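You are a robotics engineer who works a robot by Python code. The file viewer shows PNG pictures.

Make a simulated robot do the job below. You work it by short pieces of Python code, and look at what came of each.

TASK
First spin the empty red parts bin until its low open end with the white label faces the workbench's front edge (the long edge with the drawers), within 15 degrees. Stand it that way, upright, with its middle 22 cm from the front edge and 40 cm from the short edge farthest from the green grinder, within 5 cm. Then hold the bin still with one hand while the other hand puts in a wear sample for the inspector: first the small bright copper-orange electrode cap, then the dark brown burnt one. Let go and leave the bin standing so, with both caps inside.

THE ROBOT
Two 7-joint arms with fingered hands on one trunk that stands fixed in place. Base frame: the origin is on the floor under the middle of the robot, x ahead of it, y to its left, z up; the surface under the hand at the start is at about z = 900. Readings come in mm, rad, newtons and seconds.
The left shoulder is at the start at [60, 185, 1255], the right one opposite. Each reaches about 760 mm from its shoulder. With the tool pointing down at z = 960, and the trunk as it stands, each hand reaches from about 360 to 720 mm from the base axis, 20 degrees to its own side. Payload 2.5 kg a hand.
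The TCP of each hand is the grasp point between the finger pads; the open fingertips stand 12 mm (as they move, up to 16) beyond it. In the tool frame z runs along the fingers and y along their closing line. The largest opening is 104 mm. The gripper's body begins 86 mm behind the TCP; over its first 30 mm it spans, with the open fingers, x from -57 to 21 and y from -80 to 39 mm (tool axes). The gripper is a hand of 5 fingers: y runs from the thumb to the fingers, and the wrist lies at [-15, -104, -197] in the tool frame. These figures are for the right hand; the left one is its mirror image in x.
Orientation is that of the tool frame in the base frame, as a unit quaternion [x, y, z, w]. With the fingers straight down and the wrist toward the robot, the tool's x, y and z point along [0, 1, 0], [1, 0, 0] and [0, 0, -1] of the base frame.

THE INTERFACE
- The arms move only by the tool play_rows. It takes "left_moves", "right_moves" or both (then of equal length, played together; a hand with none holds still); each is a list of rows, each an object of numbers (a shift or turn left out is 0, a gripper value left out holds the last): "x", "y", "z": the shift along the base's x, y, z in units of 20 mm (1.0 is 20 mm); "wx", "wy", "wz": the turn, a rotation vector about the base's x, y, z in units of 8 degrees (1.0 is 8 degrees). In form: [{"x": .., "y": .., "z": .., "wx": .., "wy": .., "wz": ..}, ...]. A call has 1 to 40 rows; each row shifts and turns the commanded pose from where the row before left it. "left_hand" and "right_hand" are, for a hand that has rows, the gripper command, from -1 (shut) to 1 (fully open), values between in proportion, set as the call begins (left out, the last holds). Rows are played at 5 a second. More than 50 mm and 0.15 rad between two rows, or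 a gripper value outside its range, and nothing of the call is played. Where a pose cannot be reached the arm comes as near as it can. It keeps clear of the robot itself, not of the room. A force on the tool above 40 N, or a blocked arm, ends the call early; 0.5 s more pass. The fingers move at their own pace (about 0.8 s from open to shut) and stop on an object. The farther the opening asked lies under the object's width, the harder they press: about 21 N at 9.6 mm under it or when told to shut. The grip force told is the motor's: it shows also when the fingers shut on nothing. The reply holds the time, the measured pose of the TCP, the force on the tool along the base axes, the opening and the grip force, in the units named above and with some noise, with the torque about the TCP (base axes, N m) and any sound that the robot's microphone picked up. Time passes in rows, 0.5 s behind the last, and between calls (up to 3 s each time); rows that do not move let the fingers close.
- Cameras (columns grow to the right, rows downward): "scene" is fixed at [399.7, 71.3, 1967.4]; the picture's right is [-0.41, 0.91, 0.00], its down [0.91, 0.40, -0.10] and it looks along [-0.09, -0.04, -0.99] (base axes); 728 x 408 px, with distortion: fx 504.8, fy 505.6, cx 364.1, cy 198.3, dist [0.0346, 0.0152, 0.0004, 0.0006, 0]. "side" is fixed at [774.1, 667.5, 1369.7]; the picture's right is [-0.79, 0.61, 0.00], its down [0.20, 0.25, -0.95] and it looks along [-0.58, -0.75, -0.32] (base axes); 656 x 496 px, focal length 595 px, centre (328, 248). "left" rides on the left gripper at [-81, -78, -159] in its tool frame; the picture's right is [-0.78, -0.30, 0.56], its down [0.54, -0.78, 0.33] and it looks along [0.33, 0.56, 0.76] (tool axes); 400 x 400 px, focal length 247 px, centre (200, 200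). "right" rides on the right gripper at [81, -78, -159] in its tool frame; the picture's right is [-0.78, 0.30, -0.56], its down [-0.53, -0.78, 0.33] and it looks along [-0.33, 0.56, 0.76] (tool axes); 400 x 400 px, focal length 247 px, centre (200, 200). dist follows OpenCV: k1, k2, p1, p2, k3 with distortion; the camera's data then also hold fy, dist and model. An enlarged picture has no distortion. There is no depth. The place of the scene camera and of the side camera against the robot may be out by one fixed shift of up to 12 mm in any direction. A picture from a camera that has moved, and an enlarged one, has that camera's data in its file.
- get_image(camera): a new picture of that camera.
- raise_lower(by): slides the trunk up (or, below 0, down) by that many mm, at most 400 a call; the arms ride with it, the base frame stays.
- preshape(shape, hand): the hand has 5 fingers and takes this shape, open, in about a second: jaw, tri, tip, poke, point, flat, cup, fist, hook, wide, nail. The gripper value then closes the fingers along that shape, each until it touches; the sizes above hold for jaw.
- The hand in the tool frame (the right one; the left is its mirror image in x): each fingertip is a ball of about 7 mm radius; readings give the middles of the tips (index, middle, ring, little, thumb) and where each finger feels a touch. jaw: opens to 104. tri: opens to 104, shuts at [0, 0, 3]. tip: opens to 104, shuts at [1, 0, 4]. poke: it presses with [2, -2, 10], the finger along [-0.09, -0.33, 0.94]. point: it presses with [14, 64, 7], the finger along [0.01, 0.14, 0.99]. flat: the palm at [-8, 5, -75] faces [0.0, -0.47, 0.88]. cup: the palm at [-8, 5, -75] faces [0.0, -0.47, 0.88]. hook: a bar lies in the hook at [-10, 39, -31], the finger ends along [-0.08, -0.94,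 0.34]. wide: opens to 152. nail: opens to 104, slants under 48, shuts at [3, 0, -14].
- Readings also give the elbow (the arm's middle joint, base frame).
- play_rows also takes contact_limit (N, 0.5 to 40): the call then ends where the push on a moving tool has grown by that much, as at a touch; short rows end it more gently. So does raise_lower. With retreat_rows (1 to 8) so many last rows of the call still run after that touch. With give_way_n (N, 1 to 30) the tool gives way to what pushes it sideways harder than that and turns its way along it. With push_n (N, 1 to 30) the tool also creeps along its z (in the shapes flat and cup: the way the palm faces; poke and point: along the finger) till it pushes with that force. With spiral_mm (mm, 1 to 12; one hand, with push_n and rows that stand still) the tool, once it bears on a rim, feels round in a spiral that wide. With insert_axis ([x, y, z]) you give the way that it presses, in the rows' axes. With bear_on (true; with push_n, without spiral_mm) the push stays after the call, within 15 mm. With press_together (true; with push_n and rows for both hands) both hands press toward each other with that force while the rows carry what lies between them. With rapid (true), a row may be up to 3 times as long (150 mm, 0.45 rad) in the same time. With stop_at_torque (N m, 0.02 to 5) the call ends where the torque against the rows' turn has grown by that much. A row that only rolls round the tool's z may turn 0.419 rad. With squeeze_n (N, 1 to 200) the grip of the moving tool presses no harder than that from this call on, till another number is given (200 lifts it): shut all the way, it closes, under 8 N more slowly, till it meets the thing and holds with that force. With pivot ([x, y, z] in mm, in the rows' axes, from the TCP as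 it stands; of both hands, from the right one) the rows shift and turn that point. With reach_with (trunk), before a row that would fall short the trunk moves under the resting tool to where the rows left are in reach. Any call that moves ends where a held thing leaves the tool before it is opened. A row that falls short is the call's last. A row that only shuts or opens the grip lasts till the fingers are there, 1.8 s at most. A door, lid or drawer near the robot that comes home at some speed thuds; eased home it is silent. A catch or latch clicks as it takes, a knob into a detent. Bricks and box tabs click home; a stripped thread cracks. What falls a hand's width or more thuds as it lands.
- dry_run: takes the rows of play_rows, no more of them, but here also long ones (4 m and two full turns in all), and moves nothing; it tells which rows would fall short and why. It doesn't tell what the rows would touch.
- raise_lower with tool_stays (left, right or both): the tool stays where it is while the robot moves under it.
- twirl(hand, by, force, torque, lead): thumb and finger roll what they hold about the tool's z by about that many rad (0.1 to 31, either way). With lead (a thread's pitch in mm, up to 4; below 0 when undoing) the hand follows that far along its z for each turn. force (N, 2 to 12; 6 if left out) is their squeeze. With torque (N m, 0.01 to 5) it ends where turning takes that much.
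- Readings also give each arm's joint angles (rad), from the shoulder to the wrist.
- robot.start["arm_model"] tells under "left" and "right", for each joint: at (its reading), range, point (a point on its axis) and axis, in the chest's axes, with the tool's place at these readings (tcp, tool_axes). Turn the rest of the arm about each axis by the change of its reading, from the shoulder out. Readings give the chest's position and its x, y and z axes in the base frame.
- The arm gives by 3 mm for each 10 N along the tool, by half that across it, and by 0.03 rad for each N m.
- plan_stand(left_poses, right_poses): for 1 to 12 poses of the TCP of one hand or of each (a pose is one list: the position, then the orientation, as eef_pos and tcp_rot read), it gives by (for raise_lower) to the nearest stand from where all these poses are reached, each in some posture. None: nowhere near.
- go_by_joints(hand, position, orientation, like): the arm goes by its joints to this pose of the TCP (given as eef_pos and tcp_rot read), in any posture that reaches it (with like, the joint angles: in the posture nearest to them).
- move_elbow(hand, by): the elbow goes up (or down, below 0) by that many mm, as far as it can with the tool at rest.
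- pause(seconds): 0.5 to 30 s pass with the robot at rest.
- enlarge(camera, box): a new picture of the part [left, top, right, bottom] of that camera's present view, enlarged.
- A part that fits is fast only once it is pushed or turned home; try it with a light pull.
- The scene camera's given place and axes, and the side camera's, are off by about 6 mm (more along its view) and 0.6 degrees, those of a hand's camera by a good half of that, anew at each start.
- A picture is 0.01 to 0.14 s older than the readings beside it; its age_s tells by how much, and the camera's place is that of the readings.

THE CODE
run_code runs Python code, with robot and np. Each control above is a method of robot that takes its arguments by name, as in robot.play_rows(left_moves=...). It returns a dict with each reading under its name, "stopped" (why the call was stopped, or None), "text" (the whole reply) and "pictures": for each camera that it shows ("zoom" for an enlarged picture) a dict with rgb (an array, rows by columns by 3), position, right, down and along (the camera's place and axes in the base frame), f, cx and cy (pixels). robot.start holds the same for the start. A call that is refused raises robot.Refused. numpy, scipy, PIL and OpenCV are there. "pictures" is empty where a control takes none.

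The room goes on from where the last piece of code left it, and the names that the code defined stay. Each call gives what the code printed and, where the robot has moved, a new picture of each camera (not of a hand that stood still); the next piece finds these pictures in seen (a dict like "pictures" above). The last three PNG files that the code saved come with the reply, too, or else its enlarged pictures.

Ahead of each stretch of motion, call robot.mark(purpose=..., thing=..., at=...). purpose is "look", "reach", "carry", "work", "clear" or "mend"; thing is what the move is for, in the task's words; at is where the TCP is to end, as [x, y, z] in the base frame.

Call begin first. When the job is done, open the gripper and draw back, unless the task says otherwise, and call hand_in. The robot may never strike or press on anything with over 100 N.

Request:
begin()

```text
The code runs in /workdir/runs/start0.
time_s: 0.0
left_eef_pos: [481.3, 232.0, 1310.3]
left_tcp_rot: [0.707, 0.707, 0.0, -0.001]
left_ft_force: [-1.2, -0.3, -0.1]
left_torque: [0.0, 0.01, -0.02]
left_width: 103.6
left_grasp_force: 0.0
left_shape: jaw
left_fingertips: [[-5.9, 57.3, 2.6], [11.0, 59.3, 4.0], [28.0, 59.8, -0.2], [42.6, 57.3, -19.1], [0.3, -59.4, 2.1]]
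left_joint angles: [1.7, 0.724, -0.714, 1.527, 1.126, -2.011, 0.536]
left_elbow: [266.4, 357.8, 1296.0]
right_eef_pos: [495.0, -190.5, 1302.5]
right_tcp_rot: [0.707, 0.707, 0.0, 0.0]
right_ft_force: [0.2, -0.5, 0.1]
right_torque: [0.0, 0.01, 0.01]
right_width: 103.5
right_grasp_force: 0.1
right_shape: jaw
right_fingertips: [[5.8, 58.8, 3.0], [-11.0, 59.3, 2.9], [-28.2, 59.2, 0.3], [-42.9, 56.8, -18.1], [0.1, -58.3, 1.8]]
right_joint angles: [1.812, 0.7, -0.965, 1.515, -1.911, 1.873, -2.471]
right_elbow: [271.7, -345.4, 1317.6]
trunk travel left (down, up): [-650.0, 290.0]
chest position: [-0.2, 0.2, 1255.3]
chest axes: [[1.0, -0.0002, 0.0], [0.0002, 1.0, 0.0], [0.0, 0.0, 1.0]]
at 0 s; pictures: scene, right, left, side
```

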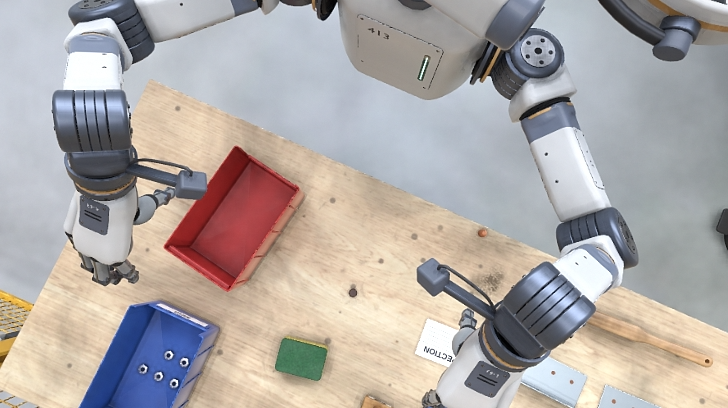

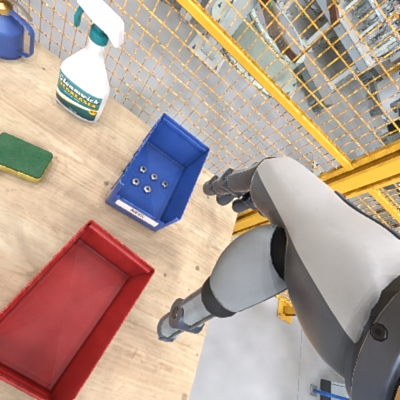

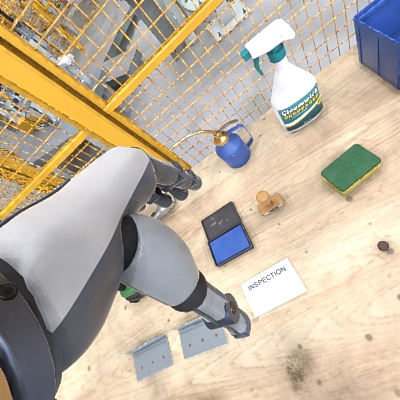

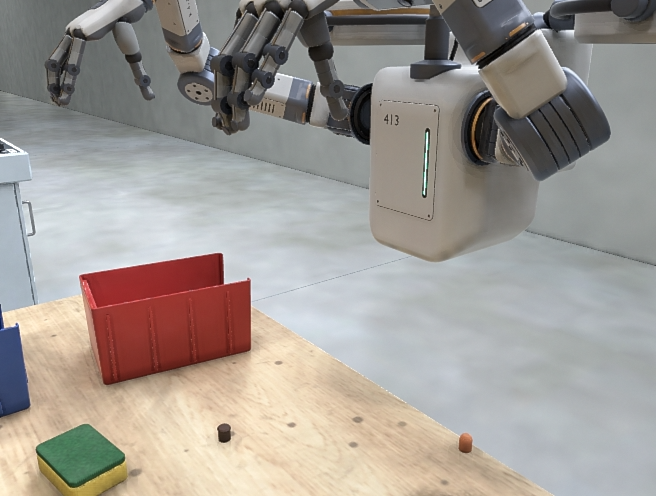

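```python
import cv2, json
from PIL import Image
print(robot.start.keys())
for k,v in robot.start['pictures'].items():
    print(k,{a:(b if a!='rgb' else b.shape) for a,b in v.items()})
print(robot.start['arm_model'])
z1=robot.enlarge(camera='scene',box=[140,120,340,310])
z2=robot.enlarge(camera='side',box=[50,230,290,410])
print({a:(b if a!='rgb' else b.shape) for a,b in z1['pictures']['zoom'].items()})
```

```text
dict_keys(['stopped', 'text', 'time_s', 'left_eef_pos', 'left_tcp_rot', 'left_ft_force', 'left_torque', 'left_width', 'left_grasp_force', 'left_shape', 'left_fingertips', 'left_joint angles', 'left_elbow', 'right_eef_pos', 'right_tcp_rot', 'right_ft_force', 'right_torque', 'right_width', 'right_grasp_force', 'right_shape', 'right_fingertips', 'right_joint angles', 'right_elbow', 'trunk travel left (down, up)', 'chest position', 'chest axes', 'pictures', 'arm_model'])
scene {'position': array([ 399.7,   71.3, 1967.4]), 'right': array([-0.4064,  0.9137,  0.    ]), 'down': array([ 0.9091,  0.4044, -0.0997]), 'along': array([-0.0911, -0.0405, -0.995 ]), 'f': 504.8, 'cx': 364.1, 'cy': 198.3, 'fy': 505.6, 'dist': array([0.0346, 0.0152, 0.0004, 0.0006, 0.    ]), 'model': 'radial', 'age_s': 0.041, 'rgb': (408, 728, 3)}
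right {'position': array([ 417.6, -109.5, 1460.6]), 'right': array([ 0.2952, -0.777 ,  0.5561]), 'down': array([-0.7776, -0.5336, -0.3327]), 'along': array([ 0.5552, -0.3342, -0.7617]), 'f': 246.6, 'cx': 200.0, 'cy': 200.0, 'age_s': 0.021, 'rgb': (400, 400, 3)}
left {'position': array([ 402.9,  151.4, 1469.7]), 'right': array([-0.2972, -0.777 , -0.555 ]), 'down': array([-0.777 ,  0.5346, -0.3323]), 'along': array([ 0.5549,  0.3324, -0.7625]), 'f': 246.6, 'cx': 200.0, 'cy': 200.0, 'age_s': 0.033, 'rgb': (400, 400, 3)}
side {'position': array([ 774.1,  667.5, 1369.7]), 'right': array([-0.7889,  0.6145,  0.    ]), 'down': array([ 0.1975,  0.2535, -0.947 ]), 'along': array([-0.5819, -0.7471, -0.3213]), 'f': 594.8, 'cx': 328.0, 'cy': 248.0, 'age_s': 0.025, 'rgb': (496, 656, 3)}
{'left': {'at': [1.69925, 0.72466, -0.71454, 1.52769, 1.12661, -2.0101, 0.53512], 'range': [[-1.15192, 2.96706], [-0.40143, 2.56563], [-2.56563, 2.56563], [0.03491, 2.51327], [-2.86234, 2.86234], [-2.00713, 2.00713], [-3.00197, 3.00197]], 'point': [[60.0, 126.2, 0.0], [60.0, 185.0, 0.0], [120.2, 238.7, 7.8], [267.2, 354.2, 42.0], [312.2, 329.4, 110.4], [376.8, 247.8, 253.3], [409.9, 247.8, 209.4]], 'axis': [[0.0, -1.0, 0.0], [-0.1281, 0.0, 0.9918], [-0.7426, -0.6629, -0.0959], [0.5805, -0.5656, -0.5858], [-0.3658, 0.4616, -0.8082], [-0.4074, -0.8602, -0.3069], [-0.6018, 0.0001, 0.7986]], 'slides': [False, False, False, False, False, False, False], 'tcp': [481.3, 232.8, 56.1], 'tool_axes': [[0.0002, 1.0, 0.0], [1.0, -0.0002, 0.0], [0.0, 0.0, -1.0]]}, 'right': {'at': [1.8113, 0.69935, -0.96447, 1.51564, -1.91079, 1.87361, -2.47191], 'range': [[-1.15192, 2.96706], [-0.40143, 2.56563], [-2.56563, 2.56563], [0.03491, 2.51327], [-2.86234, 2.86234], [-2.00713, 2.00713], [-3.00197, 3.00197]], 'point': [[60.0,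 -126.2, 0.0], [60.0, -185.0, 0.0], [120.2, -237.1, 14.8], [268.2, -346.2, 62.8], [317.5, -310.5, 123.0], [391.4, -205.7, 244.7], [424.5, -205.7, 200.8]], 'axis': [[0.0, -1.0, 0.0], [0.2383, 0.0, -0.9712], [0.7433, -0.6437, 0.1823], [-0.552, -0.4361, 0.7107], [0.4183, 0.5924, 0.6885], [-0.496, 0.784, -0.3733], [0.6016, 0.0002, -0.7988]], 'slides': [False, False, False, False, False, False, False], 'tcp': [495.8, -190.7, 47.4], 'tool_axes': [[-0.0001, 1.0, 0.0002], [1.0, 0.0001, -0.0003], [-0.0003, 0.0002, -1.0]]}}
{'position': array([ 399.7,   71.3, 1967.4]), 'right': array([-0.4064,  0.9137,  0.    ]), 'down': array([ 0.9091,  0.4044, -0.0997]), 'along': array([-0.0911, -0.0405, -0.995 ]), 'f': 1089.0, 'cx': 630.0, 'cy': 168.4, 'age_s': 0.041, 'rgb': (409, 728, 3)}
at 0 s; pictures: 002_zoom.png, 003_zoom.png
```

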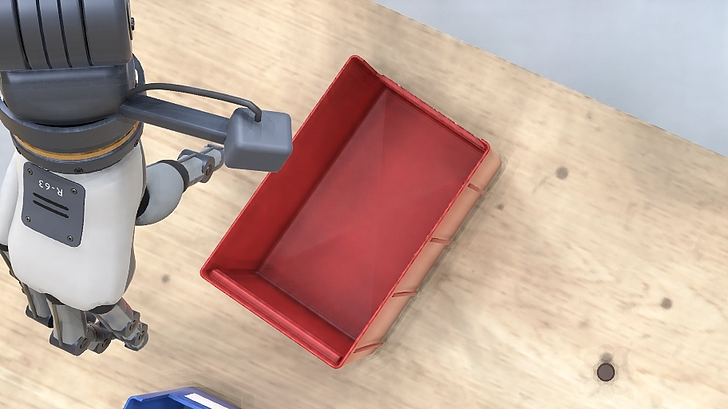

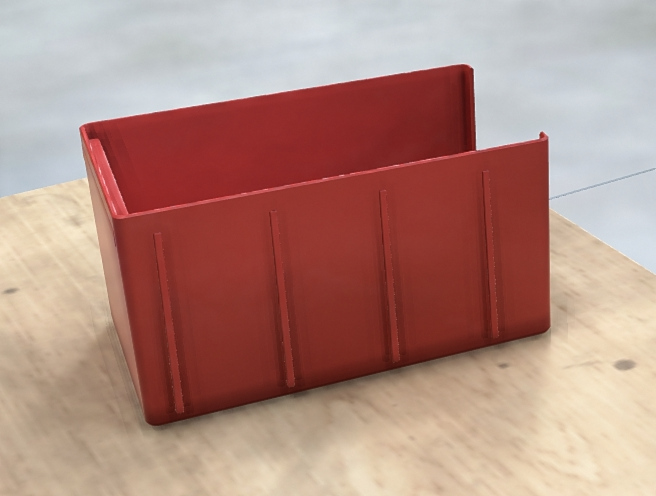

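```python
z1=robot.enlarge(camera='right',box=[0,200,200,400])
z2=robot.enlarge(camera='scene',box=[215,130,325,220])
z3=robot.enlarge(camera='left',box=[80,220,260,400])
```

```text
at 0 s; pictures: 004_zoom.png, 005_zoom.png, 006_zoom.png
```

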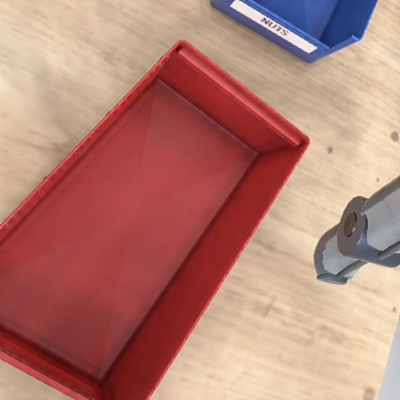

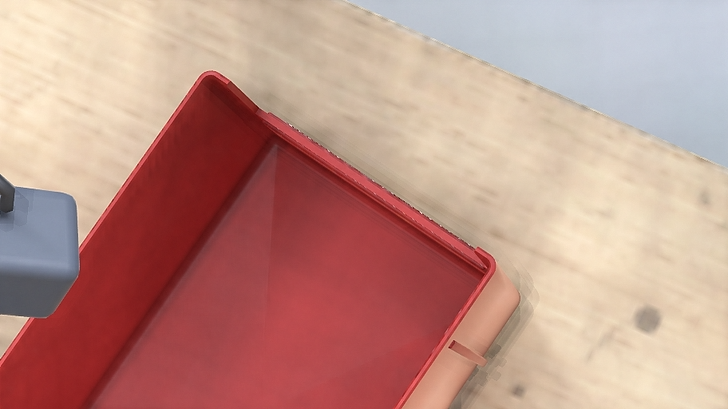

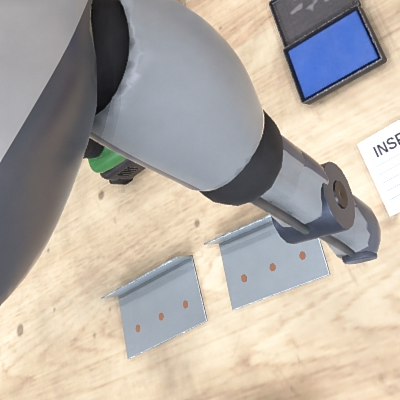

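```python
P0=robot.start['pictures']
def ray(c,u,v):
    fx=c['f']; fy=c.get('fy',fx)
    if 'dist' in c and c['dist'] is not None:
        K=np.array([[fx,0,c['cx']],[0,fy,c['cy']],[0,0,1]])
        p=cv2.undistortPoints(np.array([[[u,v]]],float),K,np.array(c['dist'],float))[0,0]
    else:
        p=np.array([(u-c['cx'])/fx,(v-c['cy'])/fy])
    d=np.array(c['along'])+p[0]*np.array(c['right'])+p[1]*np.array(c['down'])
    return np.array(c['position'],float),d/np.linalg.norm(d)
def onz(c,u,v,z):
    o,d=ray(c,u,v); return o+d*(z-o[2])/d[2]
def tri(*rs):
    A=np.zeros((3,3));b=np.zeros(3)
    for o,d in rs:
        M=np.eye(3)-np.outer(d,d);A+=M;b+=M@o
    p=np.linalg.solve(A,b)
    return p,[round(float(np.linalg.norm(np.cross(p-o,d))),1) for o,d in rs]
def proj(c,p):
    q=np.array(p,float)-c['position']
    x=q@c['right']/(q@c['along']); y=q@c['down']/(q@c['along'])
    if 'dist' in c and c['dist'] is not None:
        k1,k2,p1,p2,k3=c['dist']; r2=x*x+y*y; s=1+k1*r2+k2*r2*r2+k3*r2**3
        x,y=x*s+2*p1*x*y+p2*(r2+2*x*x), y*s+p1*(r2+2*y*y)+2*p2*x*y
    return np.array([c['cx']+c['f']*x,c['cy']+c.get('fy',c['f'])*y])
np.set_printoptions(precision=1,suppress=True)
S=P0['scene'];D=P0['side'];R=P0['right'];L=P0['left']
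for n,uv in dict(corner=(150,80),edge2=(440,207),edge3=(727,332),short=(40,290),short2=(2,370),copper=(483,233),brown=(353,293)).items():
    print(n,onz(S,*uv,900))
print('copper',tri(ray(S,483,233),ray(D,466,442)))
print('brown',tri(ray(S,353,293),ray(D,224,432),ray(L,383,246)))
print('bin corners')
print(tri(ray(S,237,147),ray(D,222,254)))
print(tri(ray(S,299,188),ray(D,250,279)))
print(tri(ray(S,165,246),ray(D,80,276),ray(R,154,271)))
print(tri(ray(S,227,291),ray(D,94,309),ray(R,91,221)))
for k in ['scene','right','left','side']:
    Image.fromarray(P0[k]['rgb']).resize((P0[k]['rgb'].shape[1]*2,P0[k]['rgb'].shape[0]*2),Image.LANCZOS).save(f'{k}_2x.png')
```

```text
corner [ 255.7 -498.6  900. ]
edge2 [253.5 182.3 900. ]
edge3 [251.6 807.7 900. ]
short [ 744.9 -503.6  900. ]
short2 [ 912.7 -495.7  900. ]
copper [267.2 286.3 900. ]
brown [492.2  87.2 900. ]
copper (array([266.5, 286.1, 910.8]), [2.7, 2.7])
brown (array([489.3,  86.9, 910.9]), [2.0, 1.4, 1.1])
bin corners
(array([ 319.1, -224.5, 1025.1]), [3.5, 3.5])
(array([ 343.8,  -85.2, 1027.7]), [2.0, 2.0])
(array([ 543.8, -266.5, 1024.6]), [1.0, 0.8, 1.6])
(array([ 569. , -125.7, 1025.8]), [3.1, 1.9, 1.3])
at 0 s; pictures: right_2x.png, left_2x.png, side_2x.png
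```

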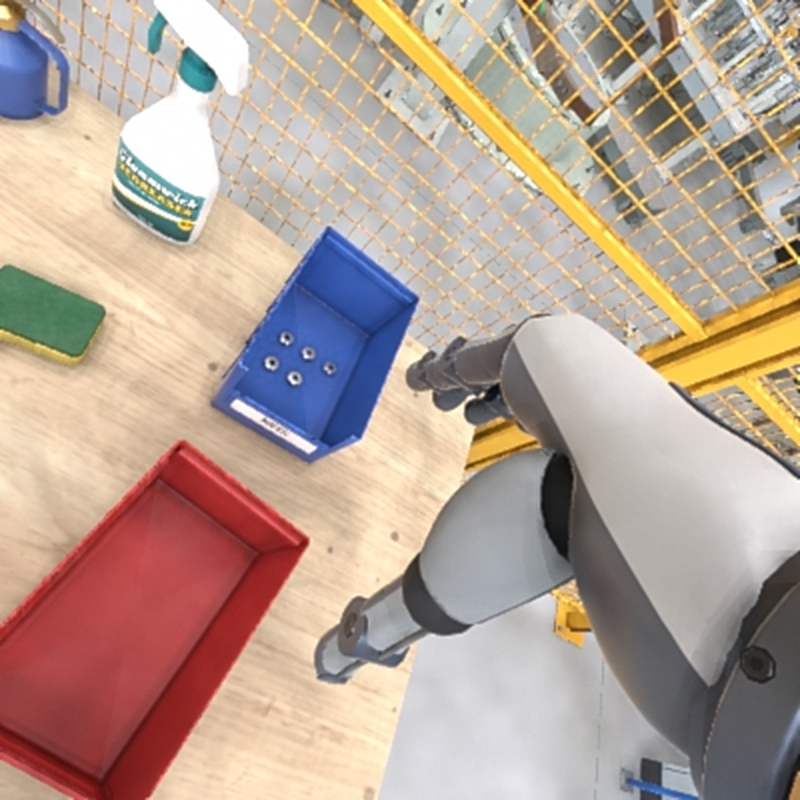

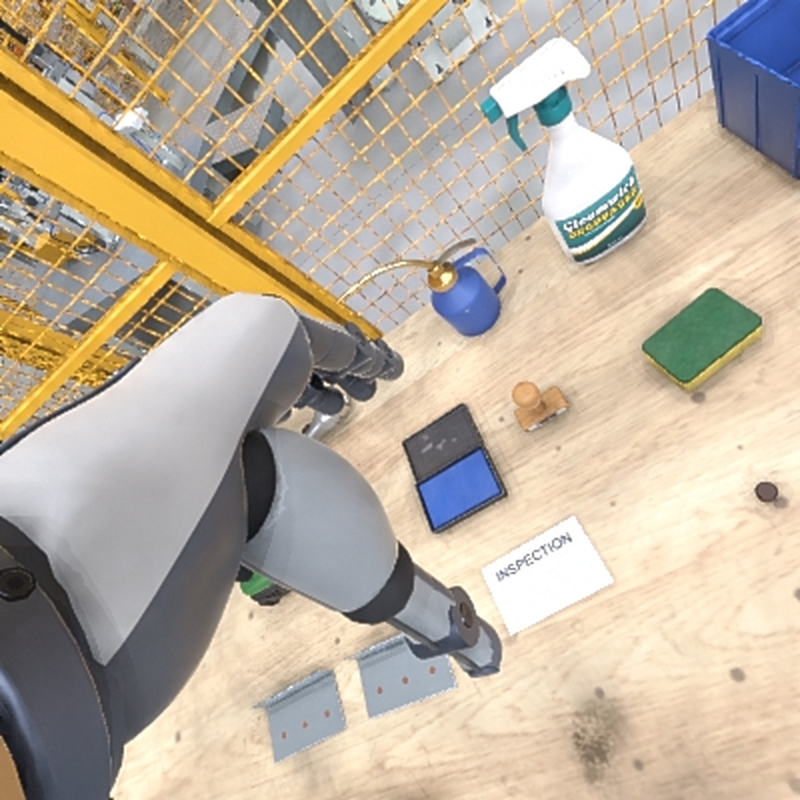

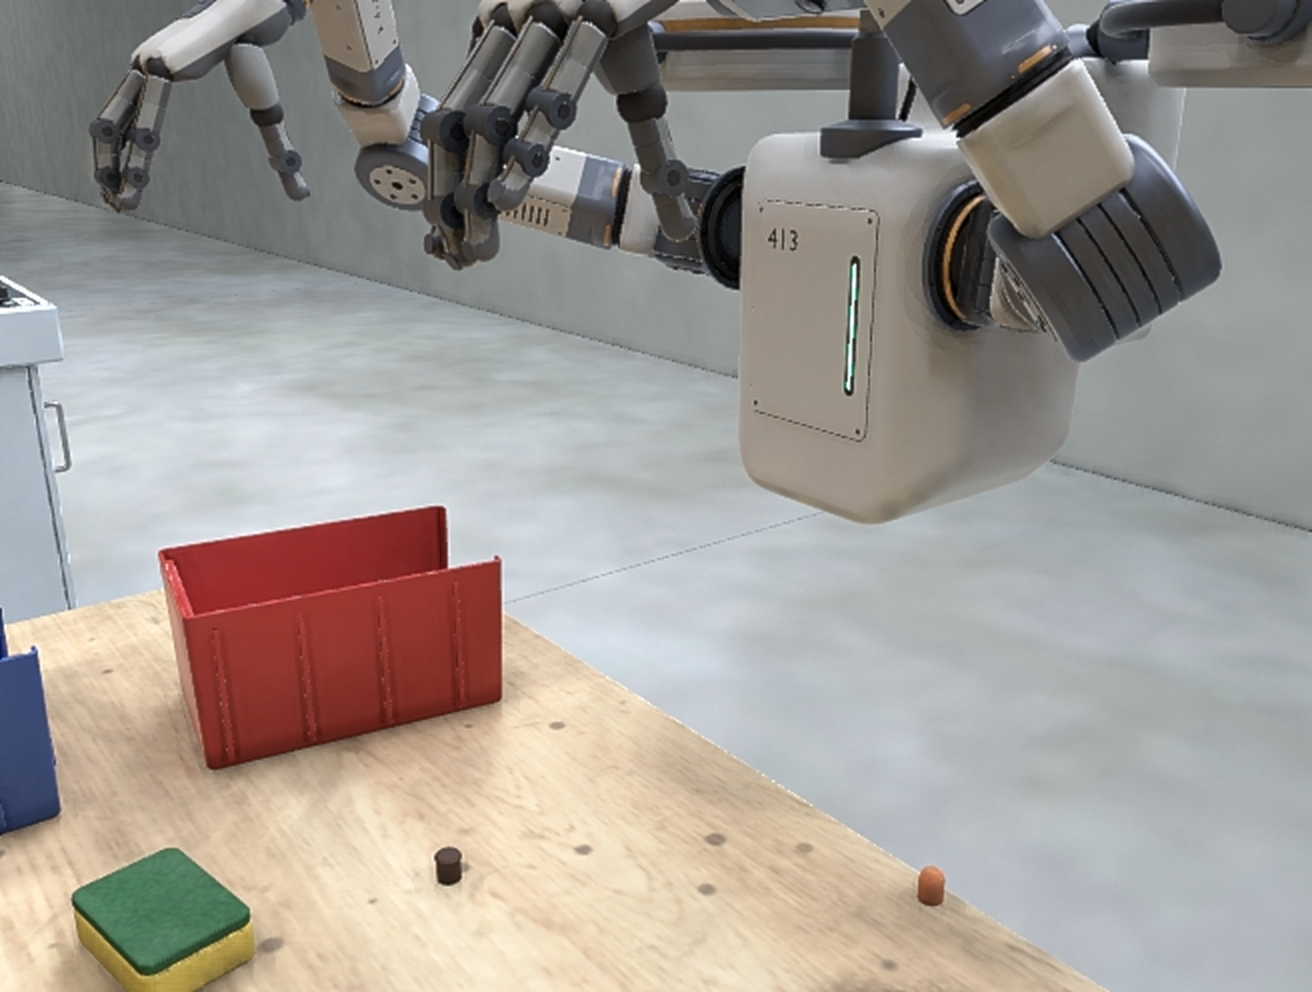

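```python
Zs={}
Zs['s_cop']=robot.enlarge(camera='scene',box=[423,199,543,267])['pictures']['zoom']
Zs['d_cop']=robot.enlarge(camera='side',box=[411,400,521,483])['pictures']['zoom']
Zs['d_br']=robot.enlarge(camera='side',box=[169,391,279,474])['pictures']['zoom']
```

```text
at 0 s; pictures: 007_zoom.png, 008_zoom.png, 009_zoom.png
```

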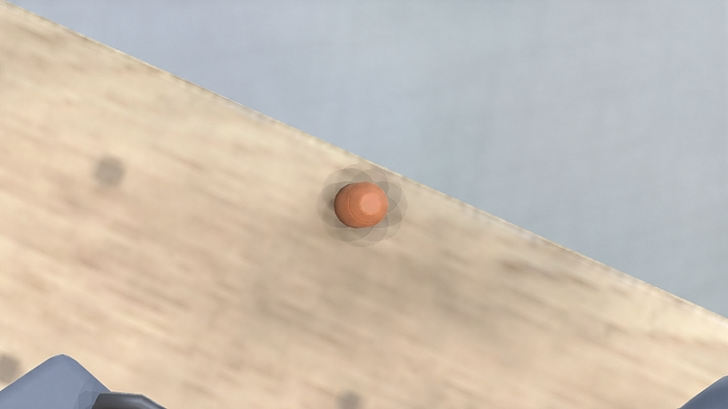

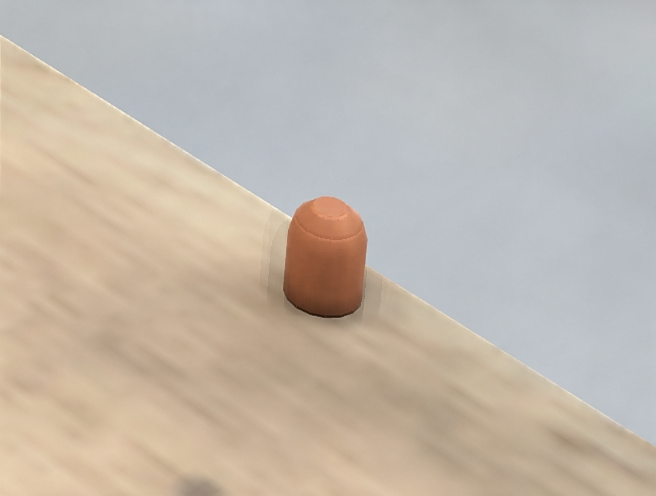

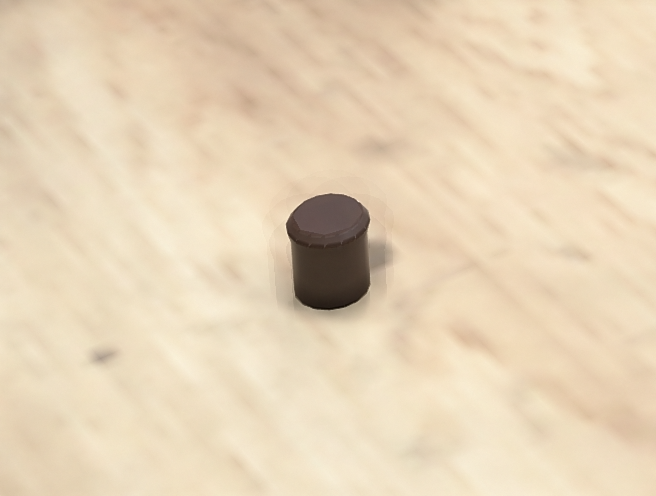

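```python
Zs['s_br']=robot.enlarge(camera='scene',box=[293,259,413,327])['pictures']['zoom']
Zs['s_corner']=robot.enlarge(camera='scene',box=[90,50,270,151])['pictures']['zoom']
Zs['s_bin']=robot.enlarge(camera='scene',box=[100,140,380,297])['pictures']['zoom']
```

```text
at 0 s; pictures: 010_zoom.png, 011_zoom.png, 012_zoom.png
```

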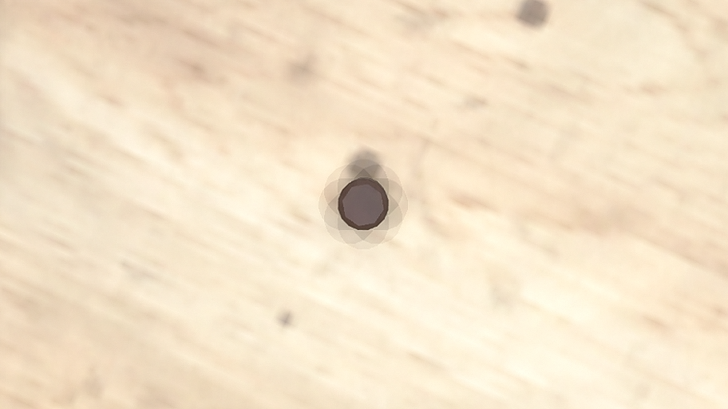

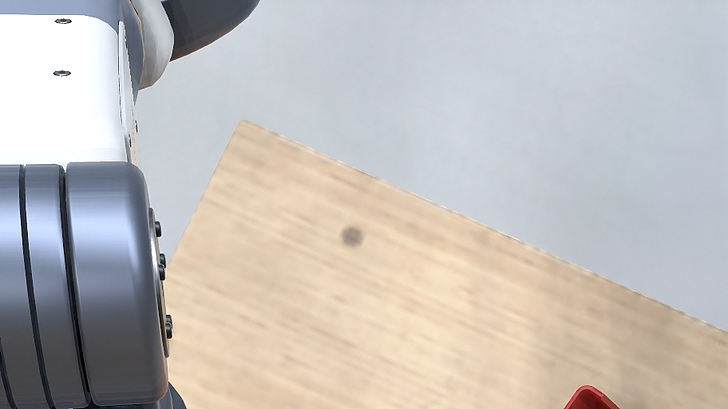

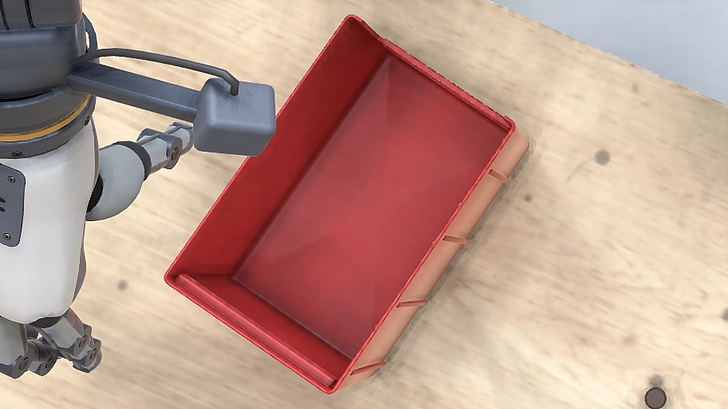

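```python
print('cop top',tri(ray(Zs['s_cop'],370,204),ray(Zs['d_cop'],329,208)))
print('br top',tri(ray(Zs['s_br'],363.5,204),ray(Zs['d_br'],328,214)))
print('cop bottom side',onz(Zs['d_cop'],323,295,900),'dia',82/Zs['d_cop']['f']*np.linalg.norm(np.array([266,286,910])-D['position'])*0.92)
print('br bottom side',onz(Zs['d_br'],332,288,900))
print('corner',onz(Zs['s_corner'],243,119,900),onz(Zs['s_corner'],727,333,900),onz(Zs['s_corner'],175,255,900))
print('edge at copper',onz(Zs['s_cop'],0,0,900),onz(Zs['s_cop'],727,321,900), onz(Zs['d_cop'],0,35,900),onz(Zs['d_cop'],655,447,900))
B=Zs['s_bin']
cs=[onz(B,*uv,1025) for uv in [(350,12),(517,122),(331,396),(163,278)]]
print(np.array(cs)); c=np.mean(cs,0); print(c)
for a,b in [(0,3),(1,2),(0,1),(3,2)]:
    d=cs[b]-cs[a]; print(np.linalg.norm(d),np.degrees(np.arctan2(d[1],d[0])))
print('floor corners',[onz(B,*uv,903) for uv in [(388,54),(232,277),(354,361)]], 'outer', onz(B,530,143,900))
for z in (940,950,960,970,980): print(z,onz(B,383,38,z))
Zs['d_bin']=z=robot.enlarge(camera='side',box=[50,230,290,410])['pictures']['zoom']
print('bottom from side',onz(z,150,425,900),onz(z,549,332,900))
print(tri(ray(B,517,122),ray(z,548,134)),tri(ray(B,331,396),ray(z,119,219)),tri(ray(B,350,12),ray(z,468,65)),tri(ray(B,163,278),ray(z,80,127)))

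from scipy.spatial.transform import Rotation as Ro
from scipy.optimize import least_squares
AM=robot.start['arm_model']
def fk(h,q,chest=np.array([0,0,1255.])):
    m=AM[h]; Rm=np.eye(3); t=np.zeros(3); pts=[]
    for i in range(7):
        a=np.array(m['axis'][i]);a=a/np.linalg.norm(a);p=np.array(m['point'][i])
        pts.append(Rm@p+t+chest)
        Ri=Ro.from_rotvec(a*(q[i]-m['at'][i])).as_matrix()
        t=t+Rm@(p-Ri@p); Rm=Rm@Ri
    return Rm@np.array(m['tcp'])+t+chest, Rm@np.array(m['tool_axes']).T, np.array(pts)
print(fk('right',robot.start['right_joint angles']))
```

```text
cop top (array([267. , 285.7, 921.1]), [2.9, 2.9])
br top (array([489.2,  87.4, 918.7]), [1.5, 1.5])
cop bottom side [264.2 287.4 900. ] dia 16.680212307506945
br bottom side [487.9  87.8 900. ]
corner [ 253.6 -499.3  900. ] [ 254.  -212.7  900. ] [ 335.1 -499.3  900. ]
edge at copper [253.2 141.  900. ] [253.5 417.4 900. ] [249.4 180.1 900. ] [249.5 357.  900. ]
[[ 319.  -230.6 1025. ]
 [ 342.9  -86.1 1025. ]
 [ 573.  -124.6 1025. ]
 [ 546.8 -269.6 1025. ]]
[ 445.4 -177.7 1025. ]
231.09445748719327 -9.714454067537478
233.37674001802876 -9.494861266714935
146.3866180847307 80.63774353406151
147.28476604770682 79.74841354675341
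floor corners [array([ 327.5, -226.3,  903. ]), array([ 542.6, -263.4,  903. ]), array([ 563.1, -145.1,  903. ])] outer [346.7 -90.1 900. ]
940 [ 320. -225.  940.]
950 [ 320.8 -222.1  950. ]
960 [ 321.6 -219.2  960. ]
970 [ 322.3 -216.4  970. ]
980 [ 323.1 -213.5  980. ]
bottom from side [ 564.5 -133.6  900. ] [342.6 -91.  900. ]
(array([ 342.1,  -84.9, 1028.5]), [1.2, 1.2]) (array([ 570.6, -123.5, 1026.5]), [2.2, 2.2]) (array([ 316.9, -229.3, 1025. ]), [2.4, 2.4]) (array([ 545.9, -269.1, 1025.1]), [1.0, 1.0])
(array([ 496. , -191. , 1302.6]), array([[ 0.,  1.,  0.],
       [ 1., -0.,  0.],
       [ 0.,  0., -1.]]), array([[  60. , -126.2, 1255. ],
       [  60. , -185. , 1255. ],
       [ 120.2, -237.1, 1269.8],
       [ 268.1, -346.3, 1317.9],
       [ 317.4, -310.7, 1378.1],
       [ 391.4, -206. , 1499.8],
       [ 424.5, -206. , 1456. ]]))
at 0 s; pictures: 013_zoom.png
```

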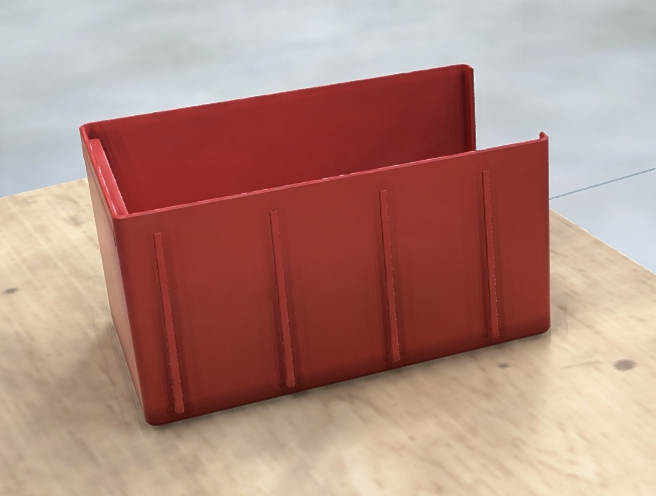

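```python
from scipy.interpolate import CubicSpline, PchipInterpolator
R0=Ro.from_matrix(np.array([[0,1,0],[1,0,0],[0,0,-1]],float).T)
def ori(yaw,pitch=0,roll=0):
    return Ro.from_euler('z',yaw,degrees=True)*Ro.from_euler('y',pitch,degrees=True)*Ro.from_euler('x',roll,degrees=True)*R0
st=dict(robot.start)
def upd(r):
    for k,v in r.items():
        if k not in('pictures',): st[k]=v
    return r
def pose(h): return np.array(st[h+'_eef_pos'],float),Ro.from_quat(st[h+'_tcp_rot'])
def path(p0,r0,wps,r1,n=None,vmax=34,wmax=0.13,rspan=(0,1)):
    """smooth path through waypoints; returns list of (p,R)"""
    pts=np.array([p0]+list(wps),float)
    s=np.r_[0,np.cumsum(np.maximum(np.linalg.norm(np.diff(pts,axis=0),axis=1),1e-3))]
    f=PchipInterpolator(s/s[-1],pts) if len(pts)>2 else (lambda u: pts[0]+np.outer(np.atleast_1d(u),pts[1]-pts[0]))
    uu=np.linspace(0,1,400); cp=f(uu); cl=np.r_[0,np.cumsum(np.linalg.norm(np.diff(cp,axis=0),axis=1))]
    rv=(r1*r0.inv()).as_rotvec(); ang=np.linalg.norm(rv)
    if n is None: n=int(max(3,np.ceil(1.33*cl[-1]/vmax),np.ceil(1.33*ang/(rspan[1]-rspan[0])/wmax)))
    tt=(np.arange(n)+.5)/n; v=np.minimum(1,np.minimum(tt,1-tt)/0.25); e=np.cumsum(v)/v.sum()
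    out=[]
    for a in e:
        u=np.interp(a*cl[-1],cl,uu) if cl[-1]>1e-6 else a
        b=np.clip((a-rspan[0])/(rspan[1]-rspan[0]),0,1)
        out.append((np.ravel(f(u)),Ro.from_rotvec(rv*b)*r0))
    return out
def rows(p0,r0,pp):
    out=[]
    for p,r in pp:
        d=(p-p0)/20; w=(r*r0.inv()).as_rotvec()/np.radians(8)
        out.append(dict(x=float(d[0]),y=float(d[1]),z=float(d[2]),wx=float(w[0]),wy=float(w[1]),wz=float(w[2]))); p0,r0=p,r
    return out
def mv(h,wps,r1,**k):
    p0,r0=pose(h); return rows(p0,r0,path(p0,r0,wps,r1,**k))
def longrows(h,poses):
    p0,r0=pose(h); return rows(p0,r0,[(np.array(p,float),r) for p,r in poses])
def show(r,hs=('left','right')):
    upd(r); print('t',r.get('time_s'),'stopped:',r.get('stopped'))
    for h in hs:
        p,q=pose(h); e=(q*R0.inv()).as_euler('ZYX',degrees=True)
        print(h,p,'ypr',e,'F',st[h+'_ft_force'],'T',st[h+'_torque'],'w',st[h+'_width'],'gf',st[h+'_grasp_force'],'\n   q',st[h+'_joint angles'],'elbow',st[h+'_elbow'],'\n   tips',st[h+'_fingertips'])
    for l in r['text'].split('\n'):
        if not any(l.startswith(a) for a in ['time_s','left_eef','right_eef','left_tcp','right_tcp','left_ft','right_ft','left_torque','right_torque','left_width','right_width','left_grasp','right_grasp','left_fingertips','right_fingertips','left_joint','right_joint','left_elbow','right_elbow','chest axes','left_shape','right_shape']): print('  |',l)
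bc=np.array([445.4,-177.7]); by=-9.7
def binpt(c,yaw,u,v,z):
    a=np.radians(yaw); return np.array([c[0]+u*np.cos(a)-v*np.sin(a),c[1]+u*np.sin(a)+v*np.cos(a),z])
tc=np.array([473.5,-99.3])
g0=binpt(bc,by,30,-71,1000); g1=binpt(tc,0,30,-71,1000); print(g0,g1)
print(robot.dry_run(right_moves=longrows('right',[(g0+[0,0,75],ori(90+by)),(g0,ori(90+by)),(g1,ori(90))]))['text'])
for yw in (-15,-45,-70):
    print(yw,robot.dry_run(left_moves=longrows('left',[([266,286,985],ori(yw)),([266,286,915],ori(yw)),([300,200,1080],ori((yw-15)/2)),([440,-110,1080],ori(-15)),([440,-110,920],ori(-15)),([440,-110,1080],ori(-15)),([489,87,1000],ori(-15)),([489,87,915],ori(-15))]))['text'])
```

```text
[ 463.  -252.7 1000. ] [ 503.5 -170.3 1000. ]
right hand would fall short: row 1, 2, 3 (row 1: joint 7 at its end (1 is at the shoulder); short by 143.0 mm and 0.873 rad; another posture of the arm reaches the last pose; with reach_with the robot looks for a place from which the rows are in reach)
right fingertips at the last pose, as now bent (base frame): [[498.0, -112.0, 997.0], [515.0, -111.0, 996.0], [532.0, -111.0, 1000.0], [547.0, -113.0, 1019.0], [504.0, -229.0, 998.0]]
-15 left hand would fall short: row 1, 2, 3, 4, 5 (row 1: joint 4 at its end (1 is at the shoulder); short by 86.0 mm and 0.052 rad; another posture of the arm reaches the last pose; with reach_with the robot looks for a place from which the rows are in reach)
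left fingertips at the last pose, as now bent (base frame): [[543.0, 67.0, 913.0], [549.0, 83.0, 912.0], [554.0, 99.0, 916.0], [555.0, 115.0, 935.0], [432.0, 103.0, 914.0]]
-45 left hand would fall short: row 3, 4 (row 3: joint 4 at its end (1 is at the shoulder); short by 79.0 mm and 0.122 rad; another posture of the arm reaches the last pose; with reach_with the robot looks for a place from which the rows are in reach)
left fingertips at the last pose, as now bent (base frame): [[543.0, 67.0, 913.0], [549.0, 83.0, 912.0], [554.0, 99.0, 916.0], [555.0, 115.0, 935.0], [432.0, 103.0, 914.0]]
-70 left hand would fall short: row 4 (row 4: joint 4 at its end (1 is at the shoulder); short by 340.0 mm and 0.489 rad; another posture of the arm reaches the last pose; with reach_with the robot looks for a place from which the rows are in reach)
left fingertips at the last pose, as now bent (base frame): [[543.0, 67.0, 913.0], [549.0, 83.0, 912.0], [554.0, 99.0, 916.0], [555.0, 115.0, 935.0], [432.0, 103.0, 914.0]]
at 0 s; pictures: scene, side
```

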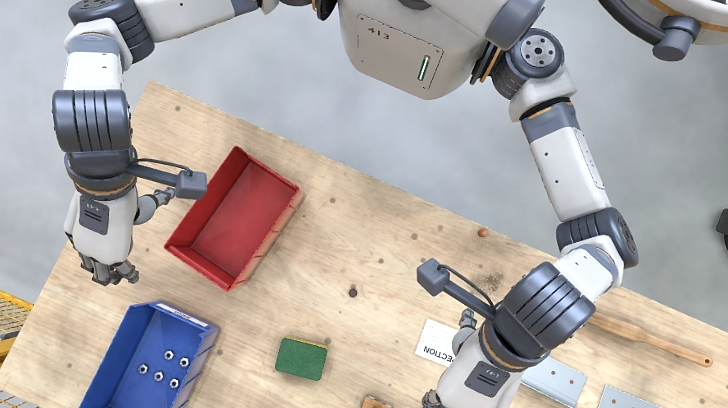

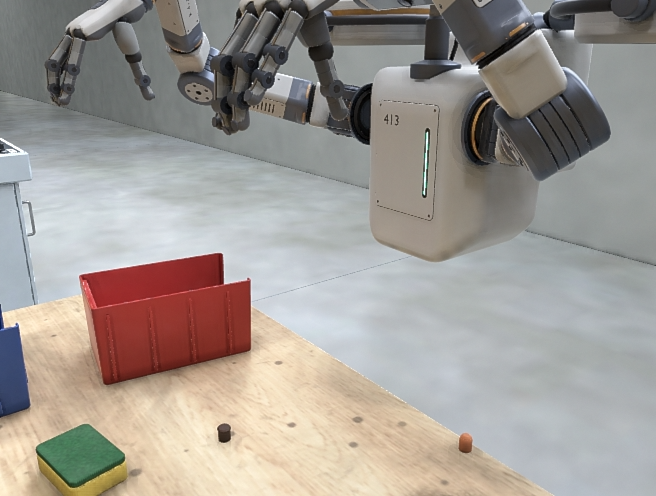

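```python
np.set_printoptions(precision=2,suppress=True,linewidth=160)
def fkf(h,q,cz=1255.):
    m=AM[h]; Rm=np.eye(3); t=np.zeros(3); pts=[]; axs=[]
    for i in range(7):
        a=np.array(m['axis'][i]);a=a/np.linalg.norm(a);p=np.array(m['point'][i])
        pts.append(Rm@p+t); axs.append(Rm@a)
        th=q[i]-m['at'][i]; K=np.array([[0,-a[2],a[1]],[a[2],0,-a[0]],[-a[1],a[0],0]])
        Ri=np.eye(3)+np.sin(th)*K+(1-np.cos(th))*K@K
        t=t+Rm@(p-Ri@p); Rm=Rm@Ri
    o=np.array([0,0,cz])
    return Rm@np.array(m['tcp'])+t+o, Rm@np.array(m['tool_axes']).T, np.array(pts)+o, np.array(axs)
def ik(h,p,r,q0,cz=1255.,it=60):
    q=np.array(q0,float); rg=np.array(AM[h]['range']); Rt=r.as_matrix()
    for _ in range(it):
        pp,Rm,pts,axs=fkf(h,q,cz)
        e=np.r_[(np.array(p)-pp)/300,Ro.from_matrix(Rt@Rm.T).as_rotvec()]
        if np.linalg.norm(e)<1e-3: return q,True
        J=np.vstack([np.cross(axs,pp-pts).T/300,axs.T])
        dq=J.T@np.linalg.solve(J@J.T+1e-3*np.eye(6),e)
        dq*=min(1,0.4/np.abs(dq).max())
        q=np.clip(q+dq,rg[:,0],rg[:,1])
    return q,False
rng=np.random.default_rng(0)
def sols(h,p,r,cz=1255.,n=60):
    rg=np.array(AM[h]['range']); out=[]
    for _ in range(n):
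        q,ok=ik(h,p,r,rng.uniform(rg[:,0],rg[:,1]),cz)
        if ok: out.append((fkf(h,q,cz)[2][3],q))
    out.sort(key=lambda a:(np.sign(a[1][5]),a[0][2]))
    return out
for e,q in sols('right',g1,ori(90),n=80): print(e.round(),q)
print()
for e,q in sols('right',g1,ori(90),cz=1355,n=80): print(e.round(),q)
```

```text
[ 275. -253. 1106.] [ 0.89  0.26 -0.06  1.12  0.94 -1.95 -1.35]
[ 270. -287. 1118.] [ 0.92  0.41 -0.32  1.12  1.21 -1.82 -1.27]
[ 269. -294. 1122.] [ 0.93  0.44 -0.38  1.12  1.27 -1.78 -1.26]
[ 267. -314. 1138.] [ 0.99  0.54 -0.59  1.12  1.45 -1.67 -1.23]
[ 267. -329. 1155.] [ 1.06  0.61 -0.78  1.12  1.6  -1.57 -1.23]
[ 267. -335. 1166.] [ 1.11  0.65 -0.89  1.12  1.68 -1.52 -1.23]
[ 315. -111. 1204.] [ 1.36 -0.35  1.41  1.12 -0.85 -1.99 -2.22]
[ 276. -348. 1260.] [ 1.63  0.71 -1.92  1.12  2.41 -1.14 -1.43]
[ 286. -325. 1304.] [ 1.85  0.6  -2.41  1.12  2.86 -1.04 -1.65]
[ 321. -161. 1324.] [ 1.89 -0.13  2.51  1.12 -1.83 -1.43 -2.35]
[ 320. -167. 1328.] [ 1.91 -0.11  2.57  1.12 -1.89 -1.39 -2.34]
[ 270. -288. 1119.] [ 0.92  0.41 -0.33  1.12 -1.93  1.81  1.87]
[ 268. -304. 1130.] [ 0.96  0.49 -0.48  1.12 -1.79  1.73  1.9 ]
[ 267. -324. 1150.] [ 1.04  0.59 -0.72  1.12 -1.59  1.6   1.91]
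[ 267. -325. 1150.] [ 1.04  0.59 -0.72  1.12 -1.59  1.6   1.91]
[ 267. -329. 1155.] [ 1.06  0.61 -0.78  1.12 -1.54  1.57  1.91]
[ 268. -345. 1188.] [ 1.22  0.7  -1.14  1.12 -1.29  1.41  1.89]
[ 268. -348. 1197.] [ 1.27  0.72 -1.23  1.12 -1.22  1.38  1.87]
[ 270. -352. 1218.] [ 1.39  0.74 -1.46  1.12 -1.07  1.29  1.83]
[ 321. -112. 1248.] [ 1.56 -0.34  1.79  1.12  1.95  1.82  0.82]
[ 321. -112. 1248.] [ 1.56 -0.34  1.79  1.12  1.95  1.82  0.82]
[ 322. -117. 1265.] [ 1.64 -0.32  1.94  1.12  1.82  1.75  0.79]
[ 288. -321. 1310.] [ 1.87  0.57 -2.47  1.12 -0.21  1.03  1.45]
[ 289. -316. 1315.] [ 1.9   0.55 -2.53  1.12 -0.14  1.02  1.42]
[ 321. -154. 1318.] [ 1.86 -0.16  2.45  1.12  1.37  1.46  0.79]
[ 320. -167. 1328.] [ 1.91 -0.11  2.57  1.12  1.26  1.39  0.8 ]

[ 265. -216. 1181.] [ 0.79  0.1   0.21  0.92  0.57 -1.82 -1.67]
[ 270. -197. 1184.] [ 0.82  0.02  0.4   0.92  0.36 -1.86 -1.76]
[ 258. -261. 1187.] [ 0.79  0.3  -0.2   0.92  1.   -1.68 -1.52]
[ 258. -284. 1199.] [ 0.83  0.41 -0.46  0.92  1.25 -1.57 -1.47]
[ 261. -308. 1221.] [ 0.92  0.52 -0.8   0.92  1.54 -1.42 -1.45]
[ 261. -310. 1225.] [ 0.94  0.54 -0.85  0.92  1.58 -1.4  -1.45]
[ 308. -134. 1259.] [ 1.19 -0.26  1.47  0.92 -0.77 -1.76 -2.24]
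[ 273. -328. 1268.] [ 1.17  0.63 -1.42  0.92  2.03 -1.19 -1.5 ]
[ 273. -328. 1269.] [ 1.18  0.63 -1.43  0.92  2.04 -1.19 -1.5 ]
[ 275. -328. 1275.] [ 1.21  0.63 -1.51  0.92  2.11 -1.16 -1.52]
[ 316. -135. 1284.] [ 1.31 -0.26  1.73  0.92 -1.02 -1.67 -2.32]
[ 286. -325. 1306.] [ 1.38  0.61 -1.9   0.92  2.45 -1.05 -1.62]
[ 264. -217. 1180.] [ 0.79  0.11  0.2   0.92 -2.57  1.82  1.47]
[ 267. -208. 1182.] [ 0.8   0.06  0.29  0.92 -2.66  1.84  1.43]
[ 260. -242. 1182.] [ 0.78  0.22 -0.03  0.92 -2.32  1.75  1.56]
[ 272. -190. 1187.] [ 0.83 -0.02  0.47  0.92 -2.86  1.87  1.35]
[ 259. -299. 1212.] [ 0.88  0.48 -0.66  0.92 -1.72  1.48  1.69]
[ 290. -150. 1217.] [ 0.99 -0.19  0.97  0.92  2.86  1.87  1.1 ]
[ 290. -150. 1217.] [ 0.99 -0.19  0.97  0.92  2.86  1.87  1.1 ]
[ 290. -150. 1217.] [ 0.99 -0.19  0.97  0.92  2.86  1.87  1.1 ]
[ 262. -313. 1228.] [ 0.96  0.55 -0.89  0.92 -1.52  1.38  1.69]
[ 313. -133. 1273.] [ 1.26 -0.27  1.62  0.92  2.22  1.71  0.85]
[ 277. -328. 1282.] [ 1.25  0.63 -1.59  0.92 -0.97  1.13  1.61]
[ 317. -135. 1286.] [ 1.32 -0.26  1.76  0.92  2.1   1.66  0.82]
[ 285. -326. 1302.] [ 1.36  0.62 -1.85  0.92 -0.74  1.06  1.53]
[ 322. -140. 1302.] [ 1.4  -0.24  1.93  0.92  1.94  1.59  0.78]
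[ 287. -325. 1306.] [ 1.38  0.61 -1.91  0.92 -0.69  1.05  1.52]
[ 290. -322. 1315.] [ 1.44  0.6  -2.03  0.92 -0.57  1.02  1.47]
[ 326. -148. 1319.] [ 1.48 -0.2   2.13  0.92  1.77  1.5   0.76]
[ 296. -315. 1327.] [ 1.5   0.56 -2.2   0.92 -0.4   0.99  1.4 ]
[ 308. -293. 1350.] [ 1.62  0.45 -2.57  0.92  0.01  0.96  1.22]
[ 308. -293. 1350.] [ 1.62  0.45 -2.57  0.92  0.01  0.96  1.22]
[ 331. -180. 1351.] [ 1.62 -0.06  2.57  0.92  1.35  1.3   0.76]
[ 331. -180. 1351.] [ 1.62 -0.06  2.57  0.92  1.35  1.3   0.76]
[ 331. -180. 1351.] [ 1.62 -0.06  2.57  0.92  1.35  1.3   0.76]
[ 331. -180. 1351.] [ 1.62 -0.06  2.57  0.92  1.35  1.3   0.76]
at 0 s; pictures: none, as the robot has not moved
```

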